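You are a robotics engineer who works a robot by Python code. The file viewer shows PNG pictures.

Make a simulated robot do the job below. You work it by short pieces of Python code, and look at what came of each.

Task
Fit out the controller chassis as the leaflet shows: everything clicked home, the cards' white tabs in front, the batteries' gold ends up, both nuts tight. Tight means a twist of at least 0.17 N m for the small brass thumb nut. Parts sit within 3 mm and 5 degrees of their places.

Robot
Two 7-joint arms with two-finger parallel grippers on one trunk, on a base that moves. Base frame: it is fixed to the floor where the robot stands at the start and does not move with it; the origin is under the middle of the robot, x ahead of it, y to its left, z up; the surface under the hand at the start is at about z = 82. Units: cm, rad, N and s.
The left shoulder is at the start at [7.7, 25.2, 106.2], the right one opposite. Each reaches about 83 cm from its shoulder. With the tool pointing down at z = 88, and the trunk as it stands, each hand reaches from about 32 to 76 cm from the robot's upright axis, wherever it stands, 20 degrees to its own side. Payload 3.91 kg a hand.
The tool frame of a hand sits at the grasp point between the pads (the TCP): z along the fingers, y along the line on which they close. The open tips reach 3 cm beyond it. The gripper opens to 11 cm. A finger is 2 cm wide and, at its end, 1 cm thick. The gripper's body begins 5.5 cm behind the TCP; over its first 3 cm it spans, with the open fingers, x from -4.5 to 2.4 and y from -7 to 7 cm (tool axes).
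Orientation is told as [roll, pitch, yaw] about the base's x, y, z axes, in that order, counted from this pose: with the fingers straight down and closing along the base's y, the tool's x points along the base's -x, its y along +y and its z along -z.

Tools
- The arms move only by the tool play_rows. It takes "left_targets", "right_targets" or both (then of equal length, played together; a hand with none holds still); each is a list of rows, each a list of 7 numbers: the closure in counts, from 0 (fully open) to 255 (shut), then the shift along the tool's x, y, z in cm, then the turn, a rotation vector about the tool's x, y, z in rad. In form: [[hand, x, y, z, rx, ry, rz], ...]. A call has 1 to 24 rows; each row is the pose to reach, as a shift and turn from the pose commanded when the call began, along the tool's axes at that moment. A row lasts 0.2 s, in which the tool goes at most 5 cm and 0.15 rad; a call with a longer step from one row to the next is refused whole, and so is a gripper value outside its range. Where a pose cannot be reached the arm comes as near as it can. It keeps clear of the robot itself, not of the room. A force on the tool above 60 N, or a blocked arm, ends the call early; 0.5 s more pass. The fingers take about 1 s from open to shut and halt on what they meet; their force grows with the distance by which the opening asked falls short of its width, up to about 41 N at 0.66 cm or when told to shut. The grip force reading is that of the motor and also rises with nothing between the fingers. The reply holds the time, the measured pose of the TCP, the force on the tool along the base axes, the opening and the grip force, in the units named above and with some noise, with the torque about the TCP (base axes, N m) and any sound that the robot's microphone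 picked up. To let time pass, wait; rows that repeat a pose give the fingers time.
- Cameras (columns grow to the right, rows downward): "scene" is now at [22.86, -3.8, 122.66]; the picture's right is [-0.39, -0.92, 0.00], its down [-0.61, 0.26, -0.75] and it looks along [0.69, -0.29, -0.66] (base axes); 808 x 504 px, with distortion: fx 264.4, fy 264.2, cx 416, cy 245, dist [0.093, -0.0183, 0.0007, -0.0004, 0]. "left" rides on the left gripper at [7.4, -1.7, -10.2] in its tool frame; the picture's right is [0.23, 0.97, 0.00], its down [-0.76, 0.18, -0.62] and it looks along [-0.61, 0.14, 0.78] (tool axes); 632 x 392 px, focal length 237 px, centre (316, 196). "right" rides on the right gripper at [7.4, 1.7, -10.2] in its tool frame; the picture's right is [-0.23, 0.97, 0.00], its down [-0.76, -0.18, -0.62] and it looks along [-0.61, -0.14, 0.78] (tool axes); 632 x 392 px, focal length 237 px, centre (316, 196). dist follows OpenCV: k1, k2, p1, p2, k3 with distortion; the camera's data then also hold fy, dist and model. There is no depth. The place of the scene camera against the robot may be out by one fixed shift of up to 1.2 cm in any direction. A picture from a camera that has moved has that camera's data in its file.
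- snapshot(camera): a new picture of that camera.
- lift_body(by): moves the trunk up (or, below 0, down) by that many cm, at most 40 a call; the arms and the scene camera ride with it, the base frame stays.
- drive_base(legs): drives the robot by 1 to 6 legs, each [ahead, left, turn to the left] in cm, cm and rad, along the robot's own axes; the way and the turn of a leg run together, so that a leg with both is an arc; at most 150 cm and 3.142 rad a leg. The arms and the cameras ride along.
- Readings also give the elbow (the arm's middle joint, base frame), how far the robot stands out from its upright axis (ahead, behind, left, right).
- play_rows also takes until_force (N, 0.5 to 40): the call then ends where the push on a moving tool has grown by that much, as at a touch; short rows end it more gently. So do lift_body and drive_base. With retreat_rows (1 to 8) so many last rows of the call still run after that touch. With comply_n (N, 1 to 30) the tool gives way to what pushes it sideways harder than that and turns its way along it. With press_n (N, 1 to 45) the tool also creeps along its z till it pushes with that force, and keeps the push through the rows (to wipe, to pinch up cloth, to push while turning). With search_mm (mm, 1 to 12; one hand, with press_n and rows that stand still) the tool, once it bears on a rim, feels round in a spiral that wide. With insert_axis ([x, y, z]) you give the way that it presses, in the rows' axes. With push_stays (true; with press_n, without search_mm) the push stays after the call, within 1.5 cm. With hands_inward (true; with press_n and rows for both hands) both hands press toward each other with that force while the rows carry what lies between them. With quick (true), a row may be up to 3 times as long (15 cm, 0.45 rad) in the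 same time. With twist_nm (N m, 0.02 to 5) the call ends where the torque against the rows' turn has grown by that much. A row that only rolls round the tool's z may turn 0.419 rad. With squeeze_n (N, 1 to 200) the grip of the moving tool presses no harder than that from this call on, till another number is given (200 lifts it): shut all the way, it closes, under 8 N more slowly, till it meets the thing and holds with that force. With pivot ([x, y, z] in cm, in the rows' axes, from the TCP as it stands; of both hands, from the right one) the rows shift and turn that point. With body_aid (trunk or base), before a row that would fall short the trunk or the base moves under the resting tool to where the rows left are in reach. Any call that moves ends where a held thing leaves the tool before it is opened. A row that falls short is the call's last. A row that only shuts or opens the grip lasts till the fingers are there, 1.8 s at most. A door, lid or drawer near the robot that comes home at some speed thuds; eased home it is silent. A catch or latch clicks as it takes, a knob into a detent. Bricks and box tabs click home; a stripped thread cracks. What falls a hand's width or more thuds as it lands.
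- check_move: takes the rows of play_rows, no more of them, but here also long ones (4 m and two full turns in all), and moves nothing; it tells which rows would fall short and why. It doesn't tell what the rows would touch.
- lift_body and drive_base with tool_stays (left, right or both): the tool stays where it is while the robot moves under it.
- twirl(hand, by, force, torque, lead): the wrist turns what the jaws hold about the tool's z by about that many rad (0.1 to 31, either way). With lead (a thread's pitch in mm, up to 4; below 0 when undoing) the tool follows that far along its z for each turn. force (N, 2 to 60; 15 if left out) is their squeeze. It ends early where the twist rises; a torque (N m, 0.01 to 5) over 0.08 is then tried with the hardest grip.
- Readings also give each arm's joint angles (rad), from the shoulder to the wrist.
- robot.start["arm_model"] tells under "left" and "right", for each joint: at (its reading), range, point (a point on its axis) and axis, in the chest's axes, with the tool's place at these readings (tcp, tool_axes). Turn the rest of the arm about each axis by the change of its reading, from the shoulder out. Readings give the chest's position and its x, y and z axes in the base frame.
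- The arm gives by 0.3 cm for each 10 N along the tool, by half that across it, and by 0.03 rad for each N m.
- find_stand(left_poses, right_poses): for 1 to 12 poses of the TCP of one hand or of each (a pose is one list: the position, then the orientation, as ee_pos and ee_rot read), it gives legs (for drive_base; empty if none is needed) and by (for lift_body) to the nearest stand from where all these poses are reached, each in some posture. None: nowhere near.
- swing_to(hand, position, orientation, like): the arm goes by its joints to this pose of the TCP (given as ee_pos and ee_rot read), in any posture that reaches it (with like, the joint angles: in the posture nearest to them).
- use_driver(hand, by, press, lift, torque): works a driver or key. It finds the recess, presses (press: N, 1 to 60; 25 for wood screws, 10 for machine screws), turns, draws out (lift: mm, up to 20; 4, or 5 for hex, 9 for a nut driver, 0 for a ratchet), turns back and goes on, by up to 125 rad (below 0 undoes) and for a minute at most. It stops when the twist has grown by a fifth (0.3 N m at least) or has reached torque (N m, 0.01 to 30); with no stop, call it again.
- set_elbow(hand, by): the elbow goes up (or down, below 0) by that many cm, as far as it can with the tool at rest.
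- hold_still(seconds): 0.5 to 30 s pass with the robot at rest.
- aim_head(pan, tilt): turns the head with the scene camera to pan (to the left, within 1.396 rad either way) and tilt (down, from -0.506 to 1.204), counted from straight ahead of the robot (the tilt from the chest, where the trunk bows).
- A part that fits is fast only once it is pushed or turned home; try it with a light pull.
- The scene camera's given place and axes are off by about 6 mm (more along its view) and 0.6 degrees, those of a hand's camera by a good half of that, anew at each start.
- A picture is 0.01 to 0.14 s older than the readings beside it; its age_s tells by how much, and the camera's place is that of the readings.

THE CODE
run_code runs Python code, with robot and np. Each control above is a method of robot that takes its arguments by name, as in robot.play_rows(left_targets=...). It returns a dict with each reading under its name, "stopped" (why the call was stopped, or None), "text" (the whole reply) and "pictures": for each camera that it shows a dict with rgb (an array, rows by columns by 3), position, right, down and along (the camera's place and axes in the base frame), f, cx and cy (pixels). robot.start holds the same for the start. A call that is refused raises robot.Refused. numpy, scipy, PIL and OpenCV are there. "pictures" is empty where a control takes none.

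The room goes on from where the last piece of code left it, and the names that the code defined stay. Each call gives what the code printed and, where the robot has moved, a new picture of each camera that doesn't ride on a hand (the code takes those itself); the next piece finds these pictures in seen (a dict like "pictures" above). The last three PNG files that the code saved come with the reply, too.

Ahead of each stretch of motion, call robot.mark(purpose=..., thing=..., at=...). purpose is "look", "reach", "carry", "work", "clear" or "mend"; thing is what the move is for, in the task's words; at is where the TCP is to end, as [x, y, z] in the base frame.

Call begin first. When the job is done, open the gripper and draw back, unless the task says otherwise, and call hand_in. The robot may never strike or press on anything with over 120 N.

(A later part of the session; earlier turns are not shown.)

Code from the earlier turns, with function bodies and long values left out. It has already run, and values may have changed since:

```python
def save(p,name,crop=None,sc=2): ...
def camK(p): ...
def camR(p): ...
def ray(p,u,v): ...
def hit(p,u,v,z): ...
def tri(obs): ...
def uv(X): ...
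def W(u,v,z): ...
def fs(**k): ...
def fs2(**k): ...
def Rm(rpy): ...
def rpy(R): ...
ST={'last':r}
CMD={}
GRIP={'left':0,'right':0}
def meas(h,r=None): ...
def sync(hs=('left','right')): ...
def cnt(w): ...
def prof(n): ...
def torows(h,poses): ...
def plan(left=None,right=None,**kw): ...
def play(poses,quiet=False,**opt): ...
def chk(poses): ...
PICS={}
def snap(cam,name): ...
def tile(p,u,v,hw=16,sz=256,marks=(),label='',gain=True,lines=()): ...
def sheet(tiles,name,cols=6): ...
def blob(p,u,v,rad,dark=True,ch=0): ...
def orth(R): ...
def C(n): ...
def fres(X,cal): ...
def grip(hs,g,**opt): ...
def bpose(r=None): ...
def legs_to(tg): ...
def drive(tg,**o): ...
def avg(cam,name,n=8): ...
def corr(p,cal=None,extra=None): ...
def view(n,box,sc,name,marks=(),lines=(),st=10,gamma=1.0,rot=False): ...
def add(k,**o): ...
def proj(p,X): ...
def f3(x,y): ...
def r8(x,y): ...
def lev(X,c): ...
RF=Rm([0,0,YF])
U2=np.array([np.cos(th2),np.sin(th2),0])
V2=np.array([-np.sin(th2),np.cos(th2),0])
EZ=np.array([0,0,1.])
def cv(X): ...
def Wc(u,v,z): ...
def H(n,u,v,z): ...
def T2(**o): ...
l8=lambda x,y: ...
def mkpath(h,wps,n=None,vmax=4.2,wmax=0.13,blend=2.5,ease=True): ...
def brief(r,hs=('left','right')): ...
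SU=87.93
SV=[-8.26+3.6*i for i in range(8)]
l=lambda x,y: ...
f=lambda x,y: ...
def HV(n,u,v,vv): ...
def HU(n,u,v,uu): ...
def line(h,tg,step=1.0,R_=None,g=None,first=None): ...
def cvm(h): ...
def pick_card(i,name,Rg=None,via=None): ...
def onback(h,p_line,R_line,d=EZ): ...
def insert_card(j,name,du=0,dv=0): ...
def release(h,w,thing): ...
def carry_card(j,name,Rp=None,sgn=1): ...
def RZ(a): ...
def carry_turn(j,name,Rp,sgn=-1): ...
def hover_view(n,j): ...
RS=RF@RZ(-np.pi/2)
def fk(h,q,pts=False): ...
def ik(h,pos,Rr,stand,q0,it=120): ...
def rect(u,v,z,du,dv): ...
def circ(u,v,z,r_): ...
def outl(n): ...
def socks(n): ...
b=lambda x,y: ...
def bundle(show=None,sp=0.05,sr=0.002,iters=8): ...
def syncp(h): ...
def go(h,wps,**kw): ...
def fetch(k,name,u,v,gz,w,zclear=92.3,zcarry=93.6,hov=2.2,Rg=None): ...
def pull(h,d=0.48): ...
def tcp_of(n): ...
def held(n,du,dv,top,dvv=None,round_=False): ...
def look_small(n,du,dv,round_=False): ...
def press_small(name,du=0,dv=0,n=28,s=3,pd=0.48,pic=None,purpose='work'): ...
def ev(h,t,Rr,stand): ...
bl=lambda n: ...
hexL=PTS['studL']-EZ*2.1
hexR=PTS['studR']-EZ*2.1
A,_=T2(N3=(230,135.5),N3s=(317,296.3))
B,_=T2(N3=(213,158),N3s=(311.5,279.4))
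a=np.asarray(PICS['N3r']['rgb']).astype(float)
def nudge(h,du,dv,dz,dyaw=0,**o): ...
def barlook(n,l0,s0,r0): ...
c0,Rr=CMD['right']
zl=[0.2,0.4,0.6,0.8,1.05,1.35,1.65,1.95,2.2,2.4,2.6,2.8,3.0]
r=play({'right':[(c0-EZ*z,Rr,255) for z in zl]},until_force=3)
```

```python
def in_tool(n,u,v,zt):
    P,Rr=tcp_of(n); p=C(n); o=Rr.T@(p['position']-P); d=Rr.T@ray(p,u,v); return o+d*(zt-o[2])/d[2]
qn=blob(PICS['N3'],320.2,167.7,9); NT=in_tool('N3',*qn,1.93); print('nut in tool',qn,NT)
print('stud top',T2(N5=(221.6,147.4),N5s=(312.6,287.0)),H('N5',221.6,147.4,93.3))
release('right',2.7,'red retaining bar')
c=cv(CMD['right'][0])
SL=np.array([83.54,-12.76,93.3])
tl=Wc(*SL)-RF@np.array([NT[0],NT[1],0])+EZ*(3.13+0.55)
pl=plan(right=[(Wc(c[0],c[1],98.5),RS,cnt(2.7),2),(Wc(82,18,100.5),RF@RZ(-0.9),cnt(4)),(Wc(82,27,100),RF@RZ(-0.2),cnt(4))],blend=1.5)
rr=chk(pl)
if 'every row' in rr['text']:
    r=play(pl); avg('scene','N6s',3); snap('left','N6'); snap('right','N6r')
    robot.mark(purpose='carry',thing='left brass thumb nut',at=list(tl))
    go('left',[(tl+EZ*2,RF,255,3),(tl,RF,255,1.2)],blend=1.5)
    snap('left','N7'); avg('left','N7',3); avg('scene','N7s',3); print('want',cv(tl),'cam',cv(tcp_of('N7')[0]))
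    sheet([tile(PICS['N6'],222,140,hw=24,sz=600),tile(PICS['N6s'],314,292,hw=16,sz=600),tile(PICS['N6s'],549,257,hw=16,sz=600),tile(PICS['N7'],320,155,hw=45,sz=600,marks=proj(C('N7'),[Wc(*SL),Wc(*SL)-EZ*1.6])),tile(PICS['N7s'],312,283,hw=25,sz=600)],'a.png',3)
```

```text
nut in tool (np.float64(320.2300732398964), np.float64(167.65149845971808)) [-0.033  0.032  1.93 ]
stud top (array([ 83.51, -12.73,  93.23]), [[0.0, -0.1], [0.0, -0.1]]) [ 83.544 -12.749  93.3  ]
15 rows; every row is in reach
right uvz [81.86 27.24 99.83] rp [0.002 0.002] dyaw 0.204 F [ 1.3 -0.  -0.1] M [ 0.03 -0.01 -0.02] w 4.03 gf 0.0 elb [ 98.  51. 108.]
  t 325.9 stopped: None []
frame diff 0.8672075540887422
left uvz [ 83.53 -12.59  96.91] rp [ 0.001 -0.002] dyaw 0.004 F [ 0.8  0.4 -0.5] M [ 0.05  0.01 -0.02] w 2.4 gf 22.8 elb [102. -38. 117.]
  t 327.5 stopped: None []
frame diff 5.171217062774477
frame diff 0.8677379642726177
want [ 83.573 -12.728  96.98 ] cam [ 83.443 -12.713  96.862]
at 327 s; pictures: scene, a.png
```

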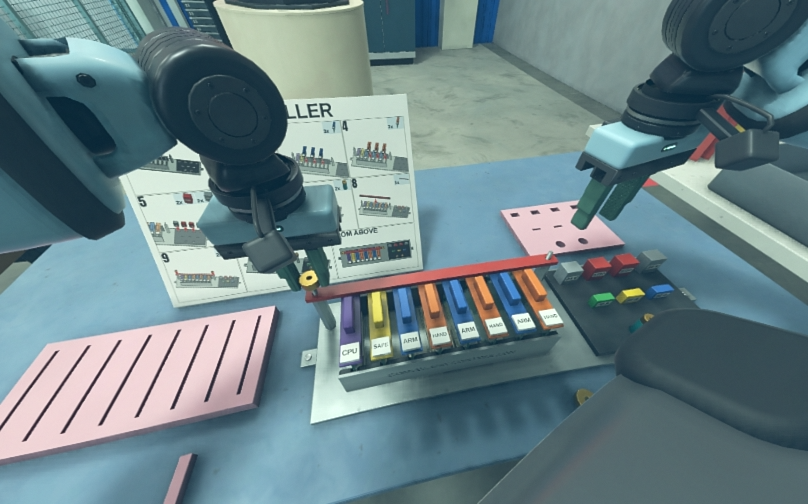

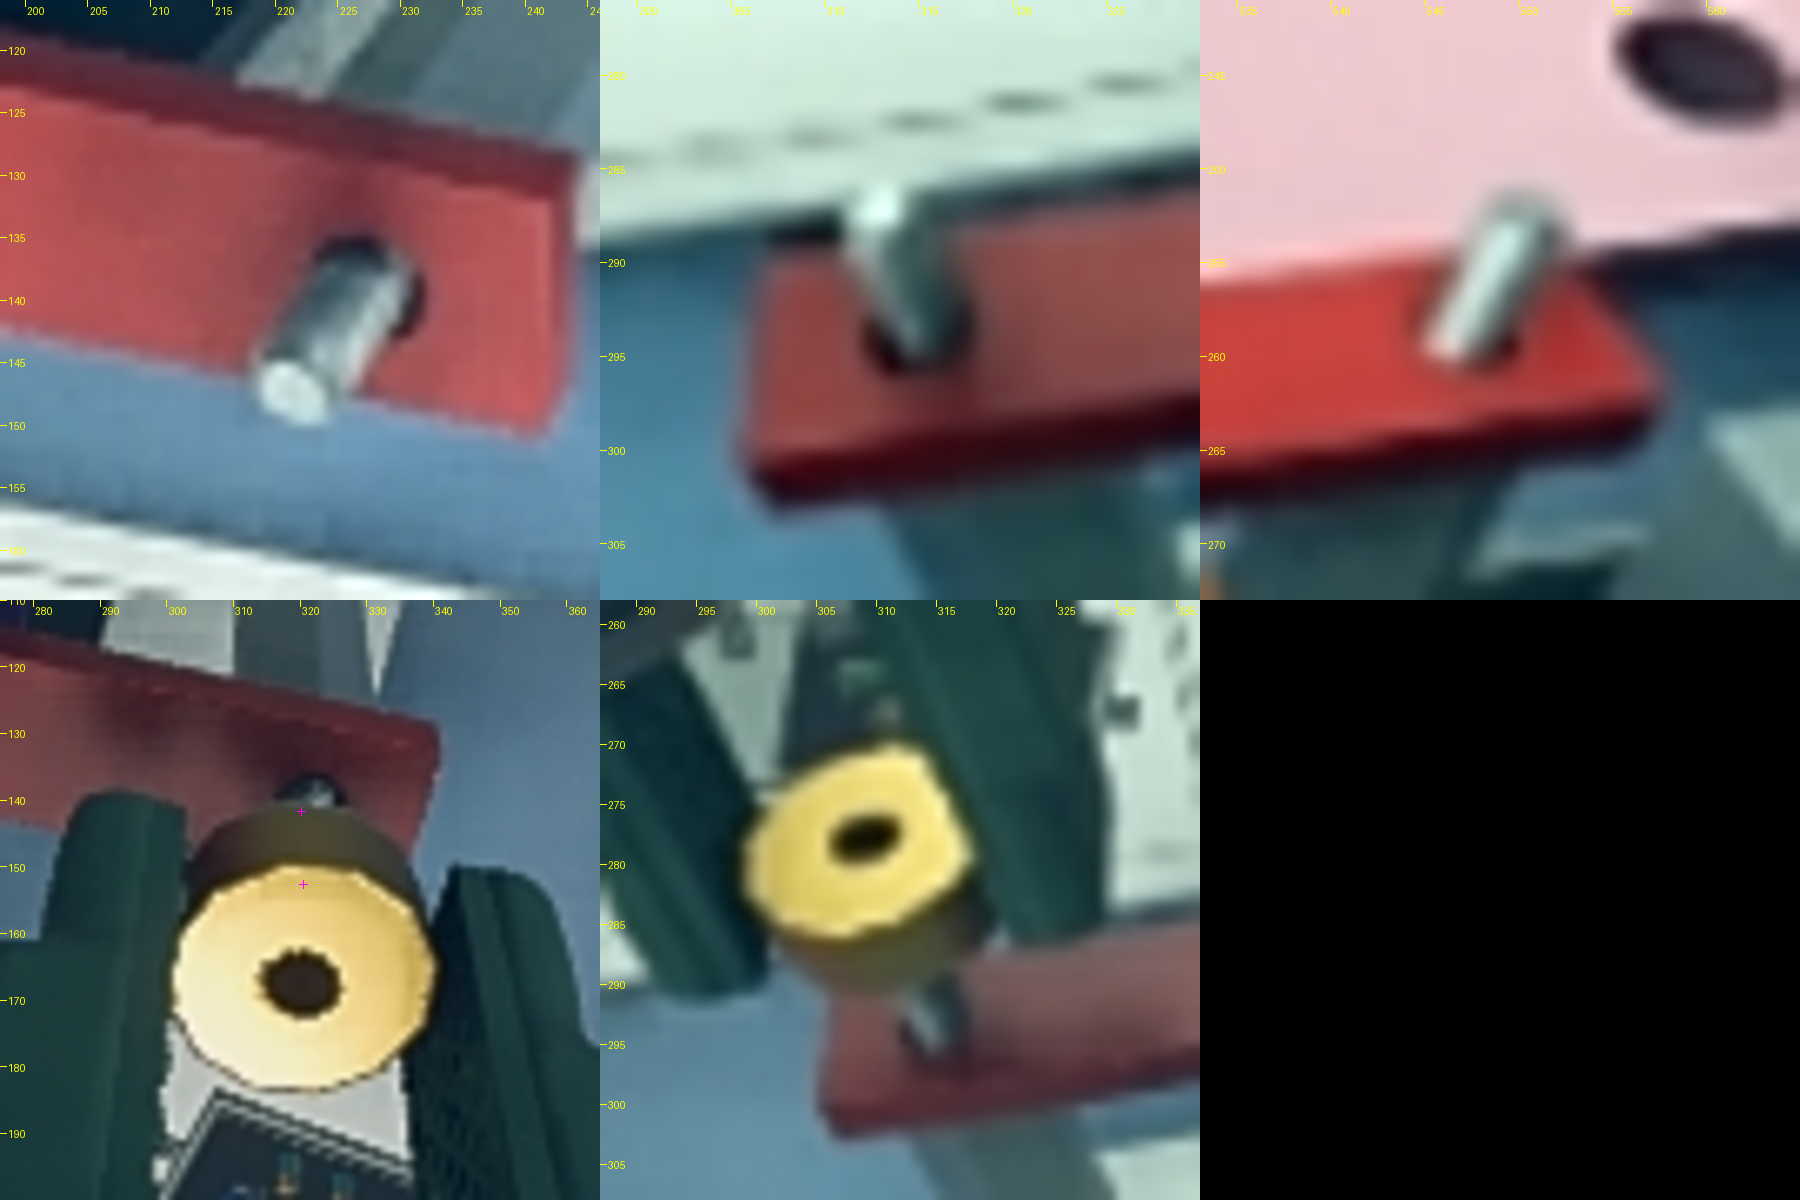

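```python
print('bar hole',T2(N6=(226.7,139.4),N6s=(314.9,293.5)),'corner',T2(N6=(242.3,132.2),N6s=(305.0,300.2)))
zb=91.95
print('N6 hole',H('N6',226.7,139.4,zb),'corner',H('N6',242.3,132.2,zb))
print('N7 hole',H('N7',321.8,140.3,zb),'corner',H('N7',338.7,133.0,zb))
qs=blob(PICS['N7s'],309,278,4.5); print('nut top',T2(N7=qn,N7s=qs),cv(tcp_of('N7')[0]+tcp_of('N7')[1]@NT), 'scene only',H('N7s',*qs,94.93))
view('N7',(290,115,355,160),16,'a.png',gamma=0.6,st=5)
```

```text
bar hole (array([ 83.62, -12.76,  91.98]), [[0.1, -0.3], [0.0, -0.2]]) corner (array([ 84.47, -13.97,  91.91]), [[-0.1, 0.3], [-0.0, 0.2]])
N6 hole [ 83.576 -12.74   91.95 ] corner [ 84.519 -13.989  91.95 ]
N7 hole [ 83.789 -12.81   91.95 ] corner [ 84.574 -13.805  91.95 ]
nut top (array([ 83.41, -12.71,  95.  ]), [[-0.6, 0.4], [-0.3, 0.3]]) [ 83.403 -12.747  94.932] scene only [ 83.309 -12.702  94.93 ]
at 327 s; pictures: a.png
```

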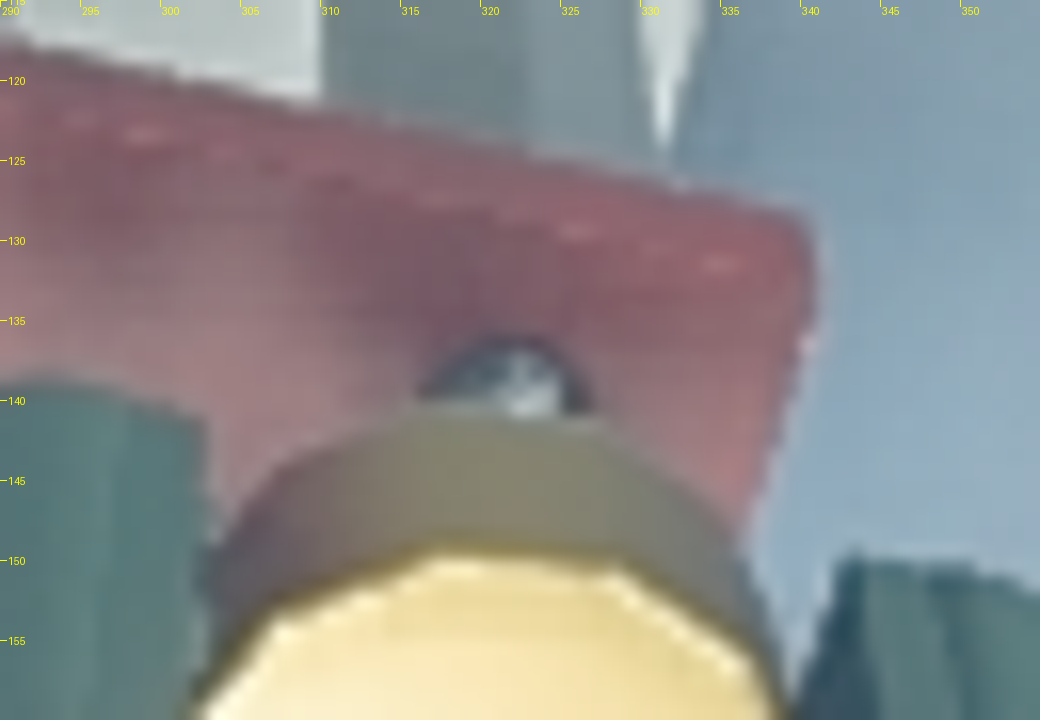

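```python
robot.mark(purpose='work',thing='left brass thumb nut onto its stud',at=list(Wc(83.6,-12.75,96.2)))
nudge('left',0.2,-0.03,-0.15)
snap('left','N8'); print(cv(tcp_of('N8')[0]))
r=robot.play_rows(left_targets=[[255,0,0,0,0,0,0]]*4,press_n=5); ST['last']=r; sync(['left']); brief(r,['left'])
print([l for l in r['text'].split('\n') if 'allow' in l])
snap('left','N9'); avg('scene','N9s',2); print(cv(tcp_of('N9')[0]))
sheet([tile(PICS['N8'],320,155,hw=35,sz=600),tile(PICS['N9'],320,155,hw=35,sz=600),tile(PICS['N9s'],312,283,hw=25,sz=600)],'a.png',3)
```

```text
left uvz [ 83.68 -12.69  96.78] rp [ 0.001 -0.002] dyaw 0.004 F [ 0.8  1.1 -0.1] M [-0.   -0.02  0.01] w 2.4 gf 22.5 elb [102. -38. 117.]
  t 327.9 stopped: None []
[ 83.457 -12.723  96.715]
left uvz [ 83.67 -12.69  95.91] rp [ 0.001 -0.001] dyaw 0.002 F [ 0.8  0.9 -2.3] M [ 0.01  0.01 -0.01] w 2.4 gf 22.0 elb [102. -38. 117.]
  t 329.1 stopped: None []
["left joints allow a turn about the tool's z of: [4.014, -2.269]"]
frame diff 0.8678828448321022
[ 83.635 -12.74   95.789]
at 329 s; pictures: scene, a.png
```

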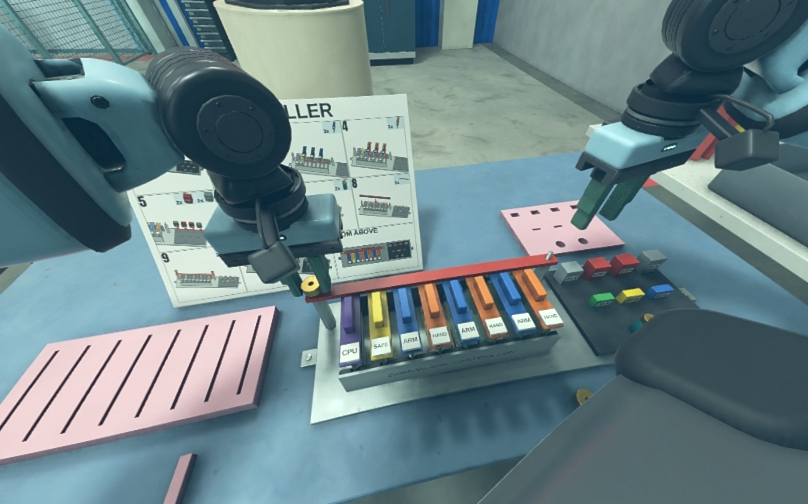

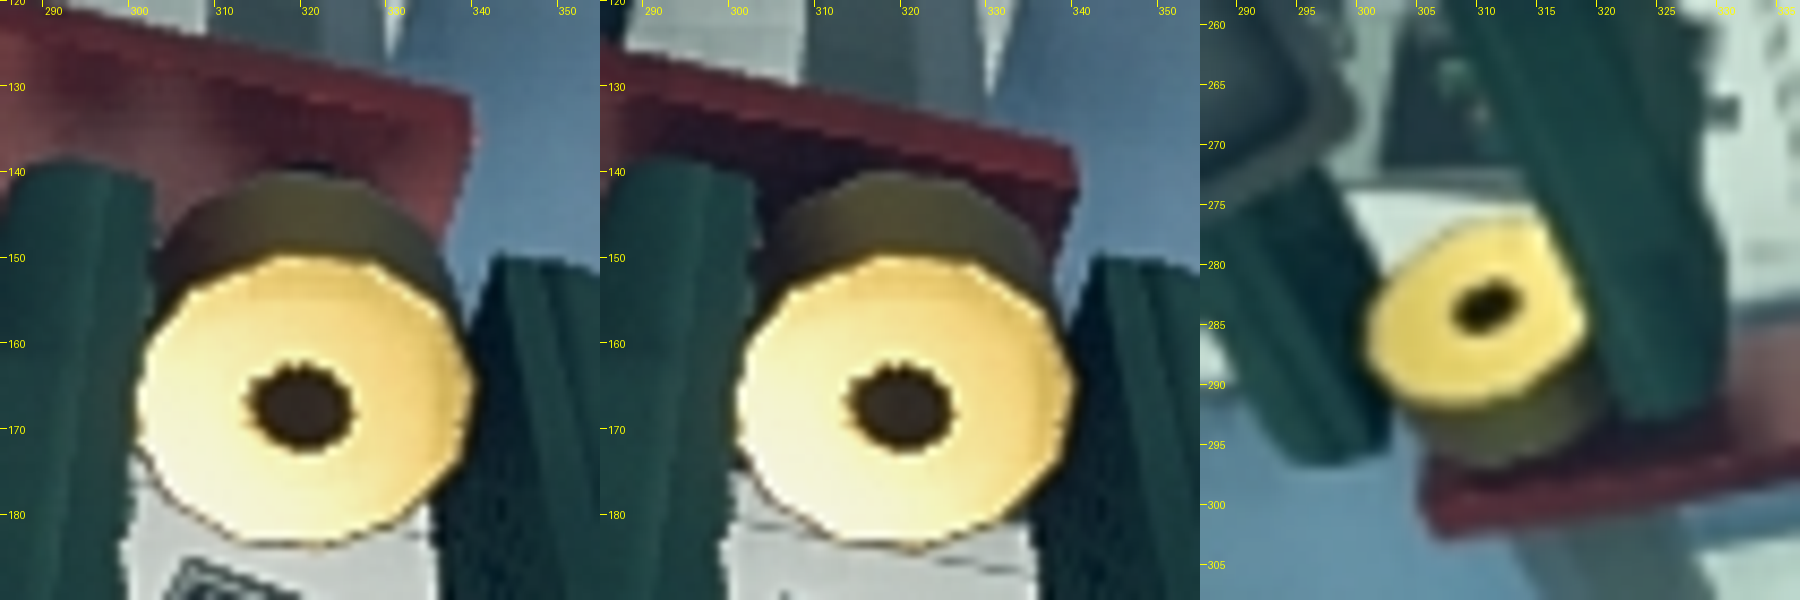

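```python
robot.mark(purpose='work',thing='screw down the left brass thumb nut',at=list(Wc(83.6,-12.75,95.1)))
r=robot.play_rows(left_targets=[[255,0,0,0,0,0,0.375*(i+1)] for i in range(8)],press_n=4,twist_nm=0.12); ST['last']=r; sync(['left']); brief(r,['left'])
snap('left','N10'); avg('scene','N10s',2); print(cv(tcp_of('N10')[0]))
if not r['stopped']:
    r=robot.twirl(hand='left',by=12.5,lead=1.0,force=15,torque=0.22); ST['last']=r; sync(['left']); brief(r,['left']); print(r['left_joint angles'])
    snap('left','N11'); avg('scene','N11s',2); print(cv(tcp_of('N11')[0]))
    sheet([tile(PICS['N10'],320,165,hw=35,sz=600),tile(PICS['N11'],320,165,hw=35,sz=600),tile(PICS['N11s'],312,283,hw=25,sz=600)],'a.png',3)
```

```text
left uvz [ 83.73 -12.69  95.71] rp [ 0.001 -0.006] dyaw -3.004 F [2.5 0.9 1.4] M [ 0.01 -0.02 -0.01] w 2.36 gf 22.4 elb [100. -39. 111.]
  t 331.6 stopped: None []
frame diff 0.8669366192571638
[ 83.677 -12.65   95.768]
left uvz [ 83.77 -12.69  95.63] rp [ 0.005 -0.005] dyaw -2.940 F [ 0.2 -0.3  0.1] M [ 0.03 -0.01 -0.01] w 3.8 gf 0.0 elb [100. -37. 103.]
  t 376.1 stopped: None ['fingers rolled: 12.497', 'strokes: 5']
[1.963, 0.045, -1.164, 1.562, 1.403, -1.957, -1.862]
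frame diff 0.8656024084551313
[ 83.722 -12.86   95.496]
at 376 s; pictures: scene, a.png
```

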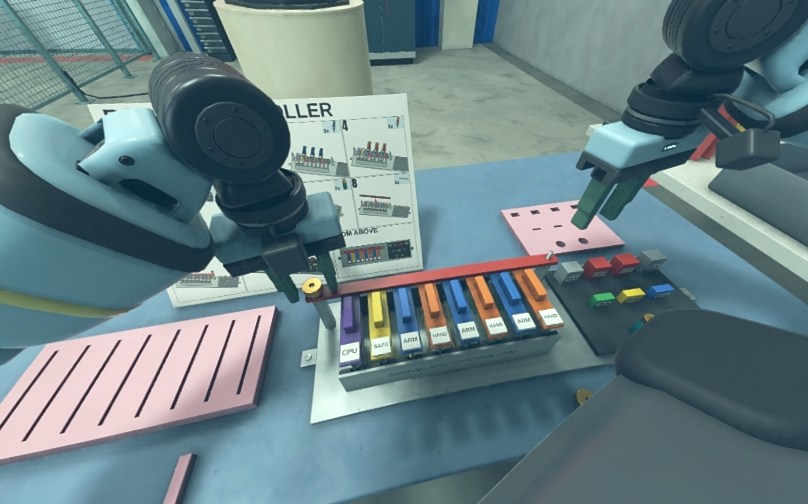

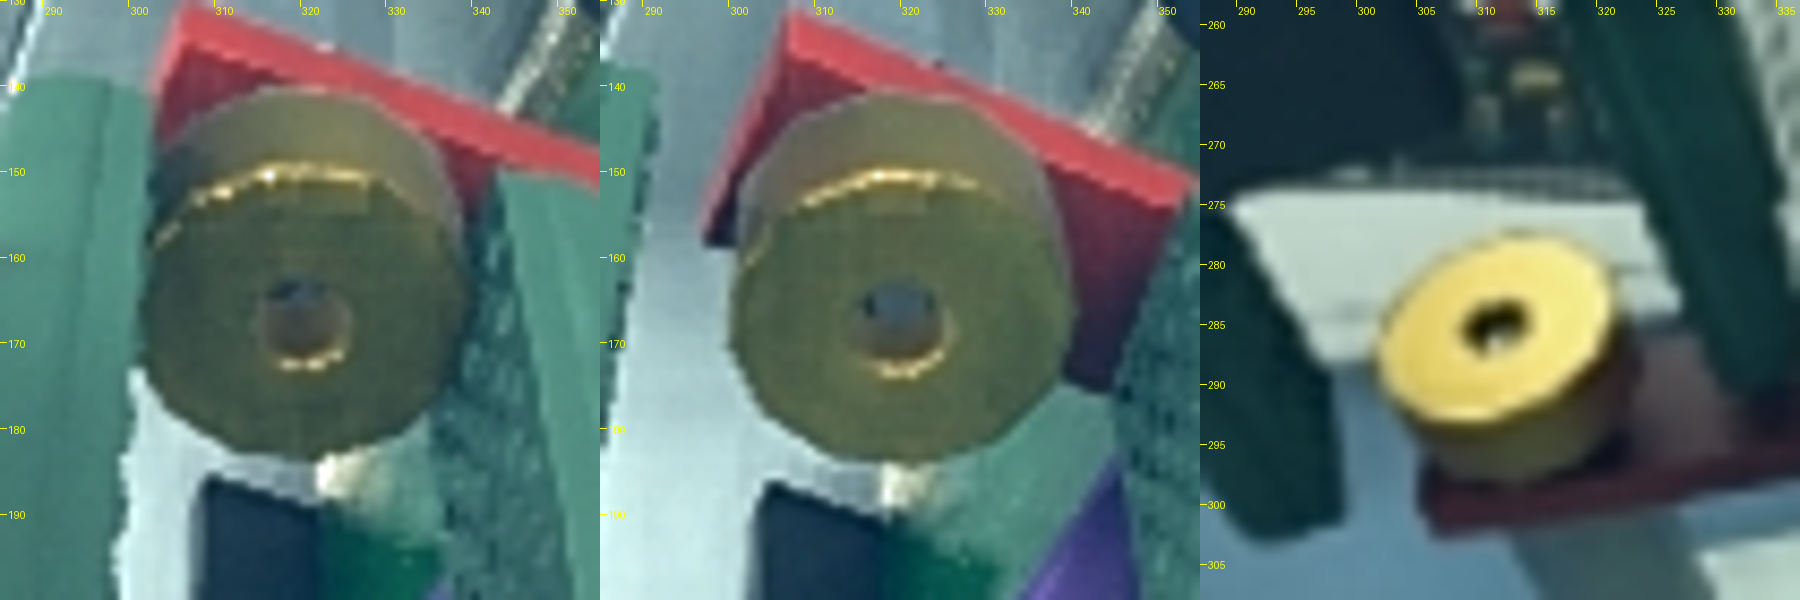

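```python
def on_axis(n,q,u,v):
    p=C(n); d=ray(p,*q); o=p['position']; A=Wc(u,v,0); t=((A-o)[:2]@d[:2])/(d[:2]@d[:2]); X=o+d*t; return cv(X).round(2)
def nutc(n,q,rad):
    a=np.asarray(PICS[n]['rgb']).astype(float); Y,X=np.mgrid[0:a.shape[0],0:a.shape[1]]+0.5
    return blob(PICS[n],*q,rad)
for n,q in(('N7s',(309,278)),('N9s',(310.8,283.6)),('N10s',(311,284)),('N11s',(311.6,285.2))):
    b_=blob(PICS[n],*q,4.5); print(n,np.round(b_,2),on_axis(n,b_,83.54,-12.74))
print(T2(N11=(319.6,168.3),N11s=(311.6,285.2)),T2(N9=(320.2,167.7),N9s=(310.8,283.6)))
print(in_tool('N11',319.6,168.3,1.9))
print([l for l in ST['last']['text'].split('\n') if 'allow' in l])
```

```text
N7s [309.08 277.95] [ 83.49 -12.62  95.15]
N9s [310.84 283.71] [ 83.53 -12.72  93.97]
N10s [311.37 284.39] [ 83.54 -12.73  93.79]
N11s [311.6  285.07] [ 83.53 -12.72  93.62]
(array([ 83.68, -12.78,  93.72]), [[1.7, -0.0], [-0.8, 0.4]]) (array([ 83.75, -12.68,  94.2 ]), [[-0.8, 0.6], [-0.3, 0.4]])
[-0.069  0.     1.9  ]
[]
at 376 s; pictures: none, as the robot has not moved
```

```python
def roll_rows(g,ang,dz=0):
    n=int(np.ceil(abs(ang)/0.41)); return [[g,0,0,dz,0,0,ang*(i+1)/n] for i in range(n)]
def j7(h): return ST['last'][h+'_joint angles'][6]
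def stroke(h,first_open=True,lim=2.5,dz=0.07,sq=12,tw=0.09):
    go_=cnt(3.3); back=-(lim-j7(h))
    rows=([[go_,0,0,0,0,0,0]] if first_open else [])+[[go_,0,0,dz,0,0,0]]*(dz>0)+roll_rows(go_,back,dz)
    r=robot.play_rows(**{h+'_targets':rows}); ST['last']=r
    if r['stopped']: brief(r,[h]); return r
    a=j7(h); r=robot.play_rows(**{h+'_targets':[[255,0,0,0,0,0,0]]+roll_rows(255,a+lim)},twist_nm=tw,squeeze_n=sq); ST['last']=r
    sync([h]); GRIP[h]=255; print('j7',a,'->',j7(h),end=' '); brief(r,[h]); return r
def nut_z(n,q,S):
    avg('scene',n,1); b_=blob(PICS[n],*q,4.5); return b_,on_axis(n,b_,*S[:2])
r=stroke('left',first_open=False)
print(r['left_joint angles']); snap('left','N12'); snap('scene','N12s')
sheet([tile(PICS['N12'],320,165,hw=35,sz=600),tile(PICS['N12s'],312,283,hw=25,sz=600)],'a.png',3)
```

```text
j7 2.517 -> -2.506 left uvz [ 83.73 -12.8   95.44] rp [0.009 0.002] dyaw 2.684 F [-2.1  1.1  0. ] M [-0.07  0.05  0.03] w 2.28 gf 11.8 elb [100. -38. 108.]
  t 383.2 stopped: None []
[2.133, 0.096, -1.365, 1.56, 1.583, -1.772, -2.506]
at 383 s; pictures: scene, a.png
```

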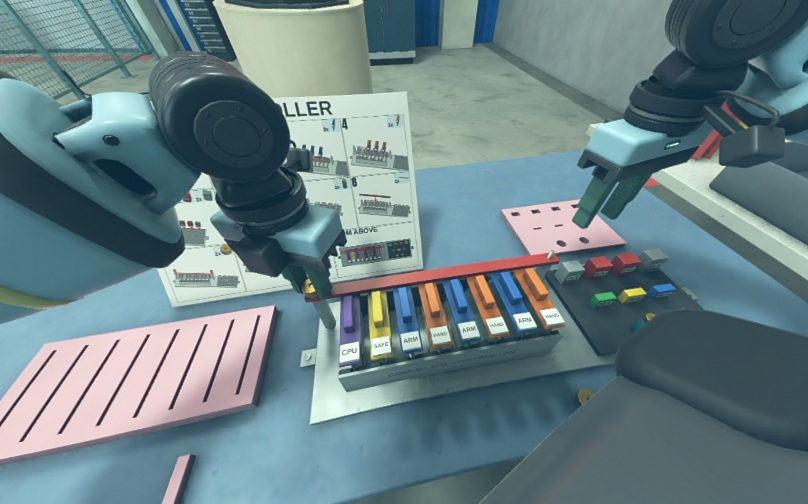

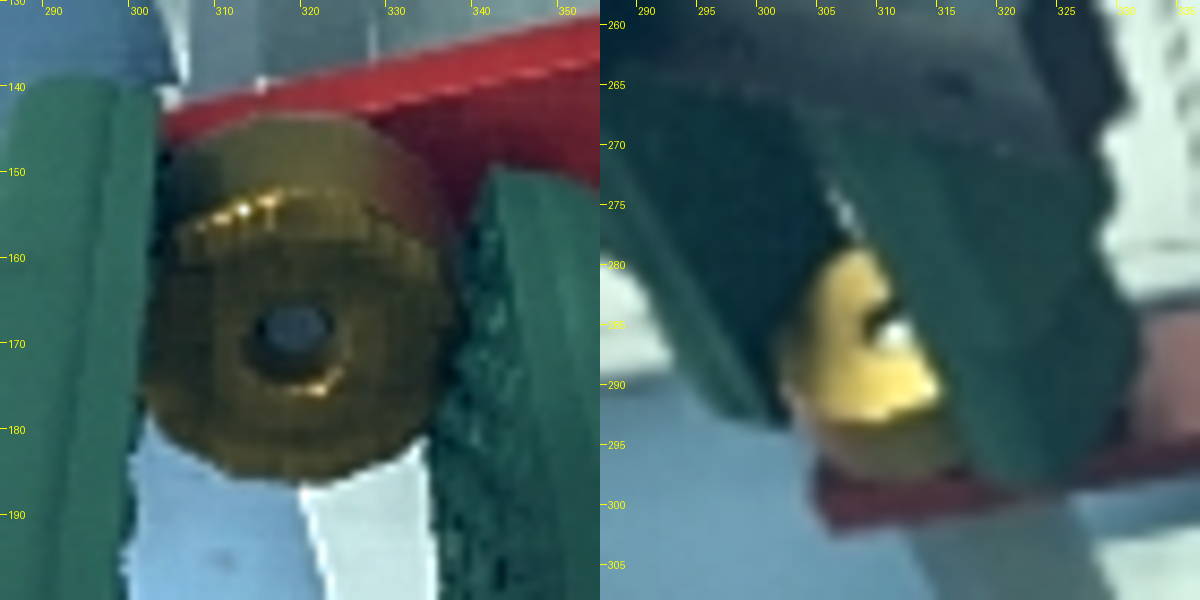

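```python
for i in range(6):
    r=stroke('left',dz=0.06 if cvm('left')[2]>95.2 else 0)
    if r['stopped'] or r['left_elbow'][2]<98 or np.abs(r['left_contact_force']).max()>9: break
snap('left','N13'); snap('scene','N13s'); print(cv(tcp_of('N13')[0]))
sheet([tile(PICS['N13'],320,165,hw=35,sz=600),tile(PICS['N13s'],312,283,hw=25,sz=600)],'a.png',3)
```

```text
j7 2.508 -> -2.505 left uvz [ 83.6  -12.75  95.28] rp [0.004 0.004] dyaw 2.682 F [-3.6 -0.2  0.7] M [0.03 0.   0.04] w 2.28 gf 10.7 elb [100. -38. 108.]
  t 390.7 stopped: None []
j7 2.503 -> 1.97 left uvz [ 83.65 -12.76  95.26] rp [-0.001  0.004] dyaw 0.878 F [ 0.9  0.6 -0.7] M [ 0.04  0.03 -0.07] w 2.29 gf 7.4 elb [100. -38. 109.]
  t 396.7 stopped: stopped in row 4 (left hand): the torque grew by the amount asked; the commanded pose is now the measured one ['stopped in row 4 (left hand): the torque grew by the amount asked; the commanded pose is now the measured one']
[ 83.571 -12.697  95.434]
at 397 s; pictures: scene, a.png
```

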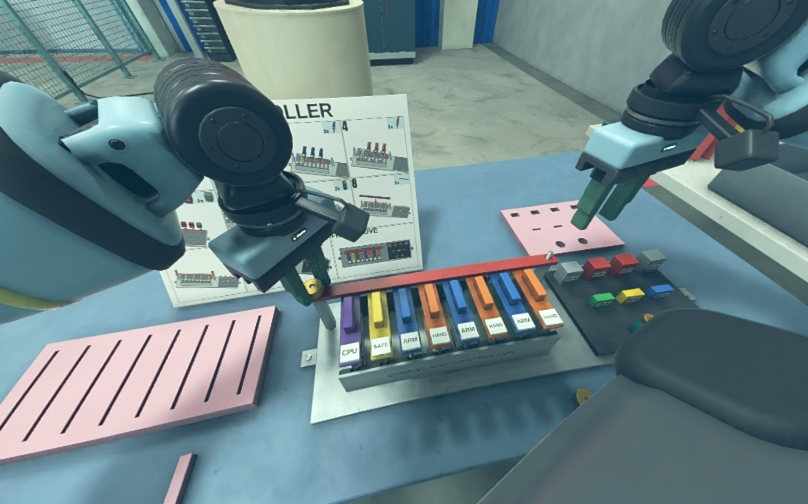

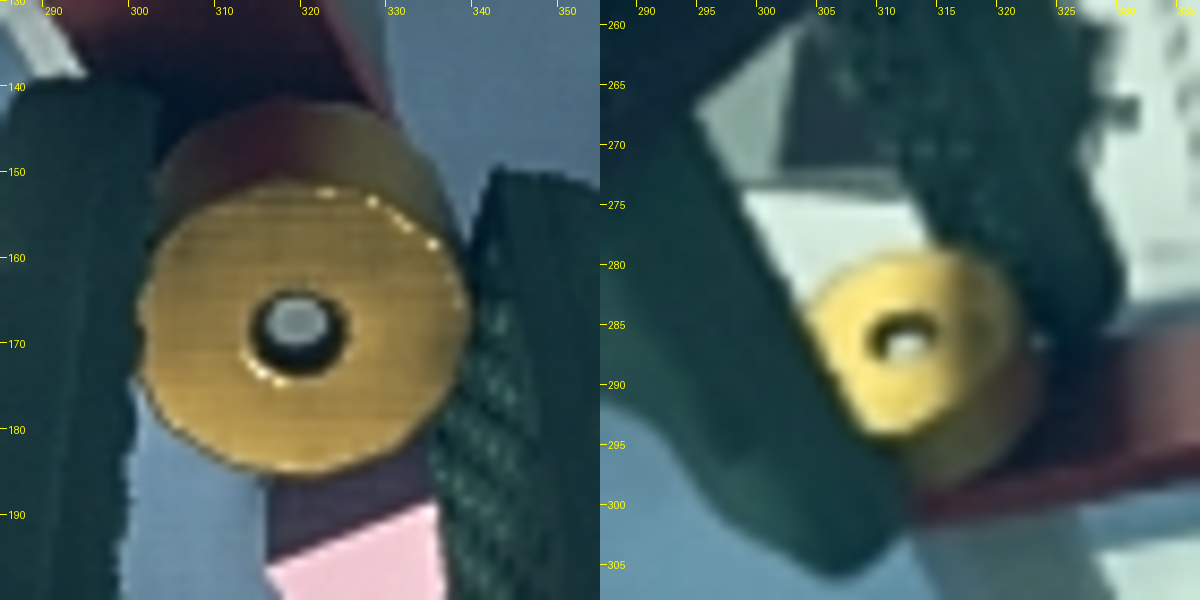

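```python
robot.mark(purpose='work',thing='tighten the left brass thumb nut',at=list(meas('left')[0]))
r=robot.play_rows(left_targets=[[255,0,0,0,0,0,0]]+[[255,0,0,0,0,0,0.06*(i+1)] for i in range(22)],twist_nm=0.26,squeeze_n=35); ST['last']=r; sync(['left']); print(j7('left')); brief(r,['left'])
snap('left','N14'); snap('scene','N14s'); print(cv(tcp_of('N14')[0]))
sheet([tile(PICS['N13'],320,165,hw=35,sz=600),tile(PICS['N14'],320,165,hw=35,sz=600),tile(PICS['N14s'],312,288,hw=20,sz=600)],'a.png',3)
```

```text
1.845
left uvz [ 83.62 -12.79  95.26] rp [0.    0.004] dyaw 0.752 F [-0.4 -0.9  1.4] M [ 0.05  0.02 -0.11] w 2.26 gf 29.1 elb [100. -38. 109.]
  t 398.1 stopped: stopped in row 4 (left hand): the torque grew by the amount asked; the commanded pose is now the measured one ['stopped in row 4 (left hand): the torque grew by the amount asked; the commanded pose is now the measured one']
[ 83.612 -12.79   95.407]
at 398 s; pictures: scene, a.png
```

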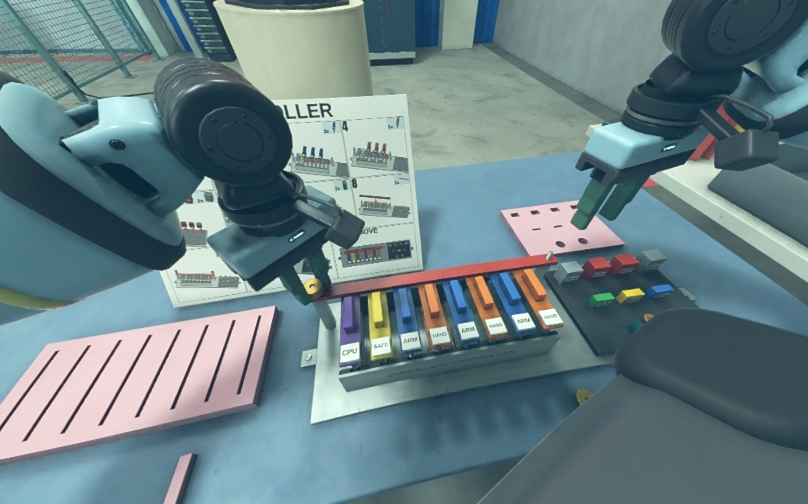

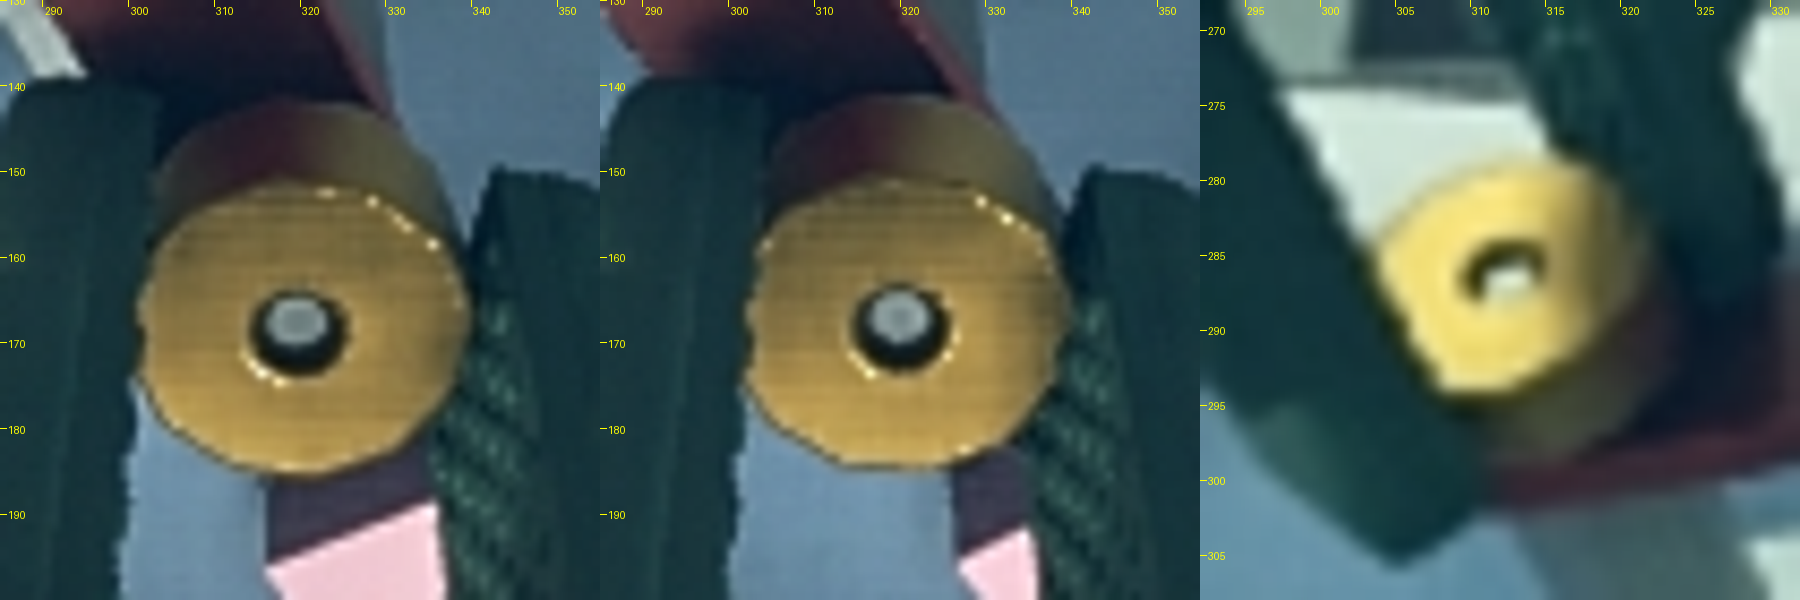

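```python
def tighten(h,goal=0.25,step=0.045,nmax=8):
    for i in range(nmax):
        r=robot.play_rows(**{h+'_targets':[[255,0,0,0,0,0,step]]}); ST['last']=r
        mz=r[h+'_moment'][2]; print('j7',j7(h),'Mz',mz,'F',r[h+'_contact_force'],'w',r[h+'_gripper_width'],'gf',r[h+'_grip_force'],[l for l in r['text'].split('\n') if 'heard' in l],r['stopped'])
        if mz>=goal or 'heard' in r['text'] or r['stopped']: break
    sync([h]); return r
r=tighten('left')
r=robot.hold_still(seconds=0.5); ST['last']=r; brief(r,['left'])
snap('left','N15'); sheet([tile(PICS['N14'],320,165,hw=35,sz=600),tile(PICS['N15'],320,165,hw=35,sz=600)],'a.png',3)
```

```text
j7 1.815 Mz 0.26 F [0.6, -0.3, 1.3] w 2.26 gf 29.5 [] None
left uvz [ 83.61 -12.79  95.26] rp [0.    0.003] dyaw 0.716 F [-0.6  0.3  0.2] M [-0.02  0.13  0.13] w 2.26 gf 29.0 elb [100. -38. 109.]
  t 399.2 stopped: None []
at 399 s; pictures: scene, a.png
```

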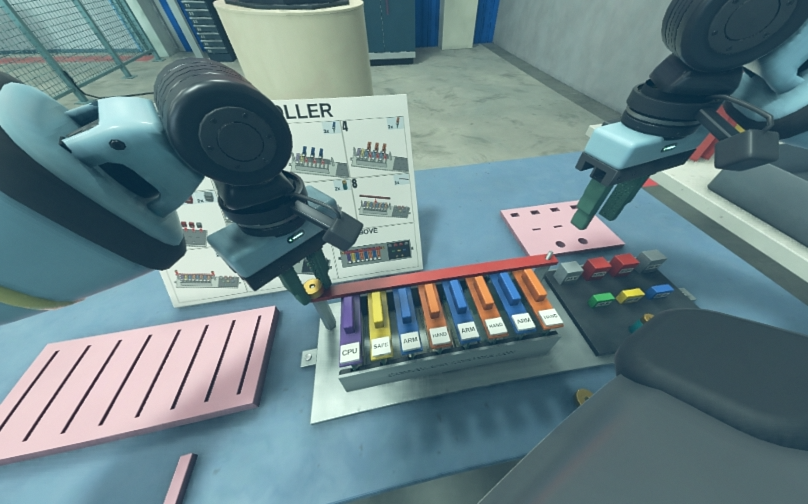

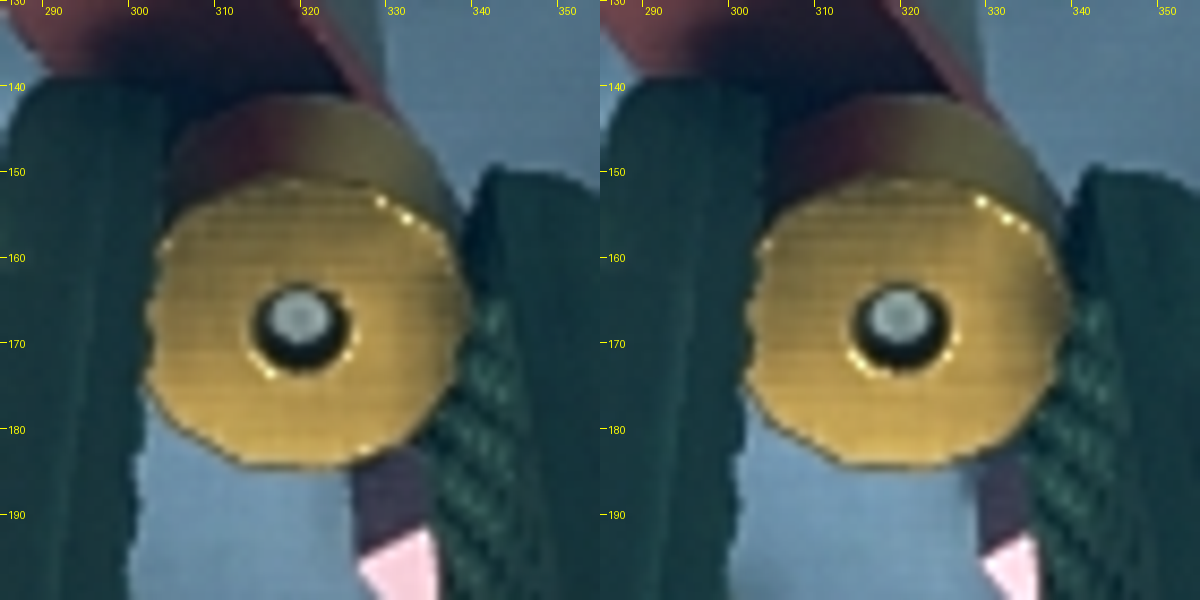

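```python
for i in range(3):
    r=tighten('left',goal=0,step=0.04,nmax=1); pk=r['left_moment'][2]
    r=robot.hold_still(seconds=0.5); ST['last']=r; print('rest',r['left_moment'],j7('left'),[l for l in r['text'].split('\n') if 'heard' in l])
    if r['left_moment'][2]>=0.22 or pk>=0.36: break
snap('left','N16'); sheet([tile(PICS['N15'],320,165,hw=35,sz=600),tile(PICS['N16'],320,165,hw=35,sz=600)],'a.png',3)
```

```text
j7 1.775 Mz 0.3 F [-0.4, 0.3, -0.5] w 2.26 gf 29.3 [] None
rest [0.03, 0.14, 0.18] 1.77 []
j7 1.737 Mz 0.27 F [0.4, -0.5, 0.5] w 2.27 gf 29.5 [] None
rest [0.15, -0.06, 0.25] 1.731 []
at 401 s; pictures: scene, a.png
```

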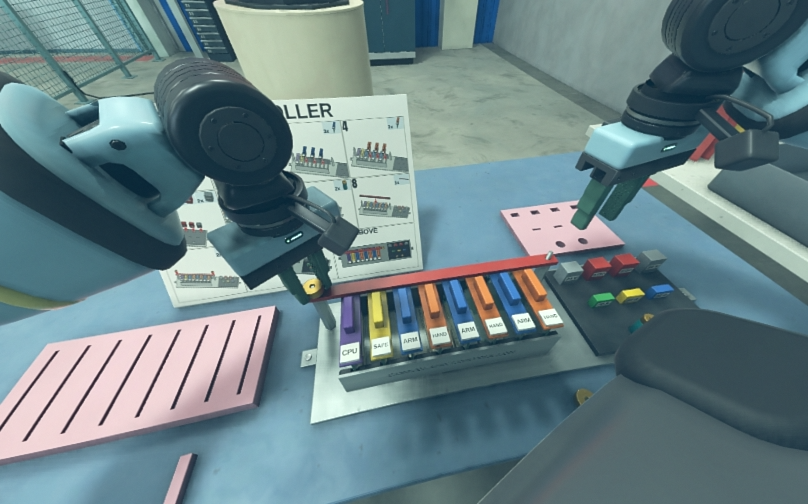

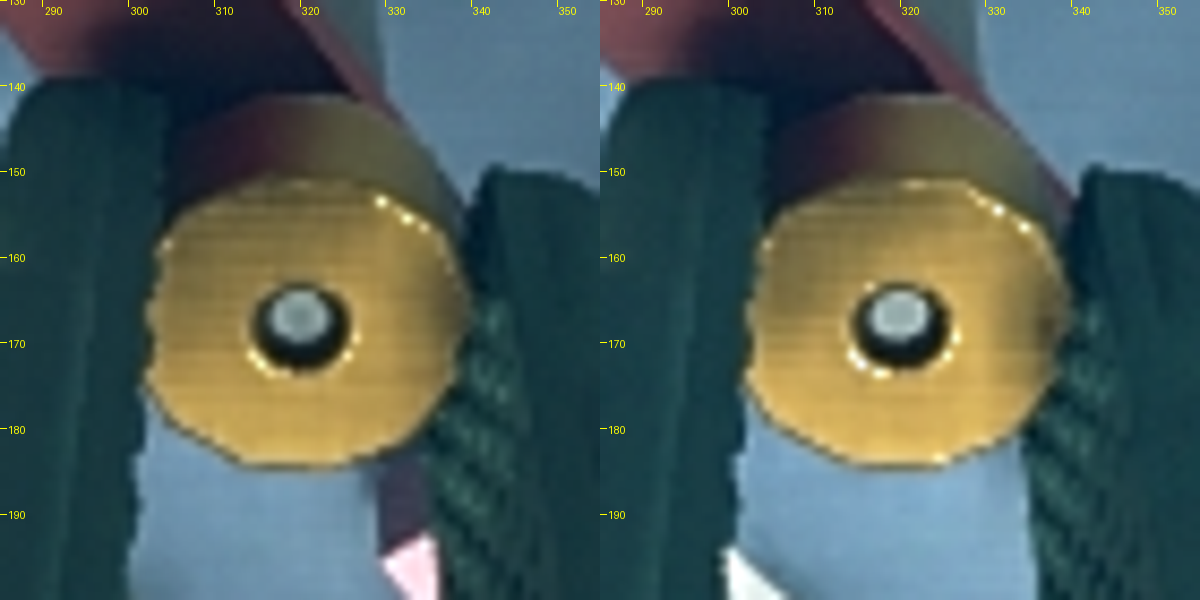

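```python
sync(['left']); GRIP['left']=255
release('left',4.0,'left brass thumb nut')
c=cv(CMD['left'][0]); Rr=CMD['left'][1]
robot.mark(purpose='clear',thing='left brass thumb nut',at=list(Wc(87,-26,100)))
go('left',[(Wc(c[0],c[1],98.8),Rr,cnt(4),2),(Wc(87,-26,100),RF,cnt(4))],blend=1.5)
snap('left','N17'); avg('left','N17',3); avg('scene','N17s',4)
for zt in(3.03,3.13,3.23,3.33,3.43):
    P,Rr=tcp_of('N3'); a=np.linspace(0,6.3,80); ring=lambda z:P+(np.c_[NT[0]+1.2*np.cos(a),NT[1]+1.2*np.sin(a),z+0*a])@Rr.T
    print(zt,proj(C('N3'),ring(zt))[:,1].min().round(1),proj(C('N3'),ring(1.93))[:,1].min().round(1),proj(C('N3'),ring(1.93))[:,1].max().round(1))
q=proj(C('N17'),Wc(83.54,-12.74,92.7))[0]
sheet([tile(PICS['N17'],*q,hw=40,sz=800),tile(PICS['N17s'],313,291,hw=16,sz=800)],'a.png',2)
```

```text
left uvz [ 87.   -26.16 100.18] rp [ 0.003 -0.003] dyaw -0.008 F [-0.6  0.2 -0.8] M [0.03 0.01 0.01] w 4.04 gf 0.2 elb [107. -48. 112.]
  t 404.0 stopped: None []
frame diff 7.931075357358133
frame diff 0.8666926960553198
3.03 141.4 149.9 183.6
3.13 140.7 149.9 183.6
3.23 140.0 149.9 183.6
3.33 139.2 149.9 183.6
3.43 138.5 149.9 183.6
at 404 s; pictures: scene, a.png
```

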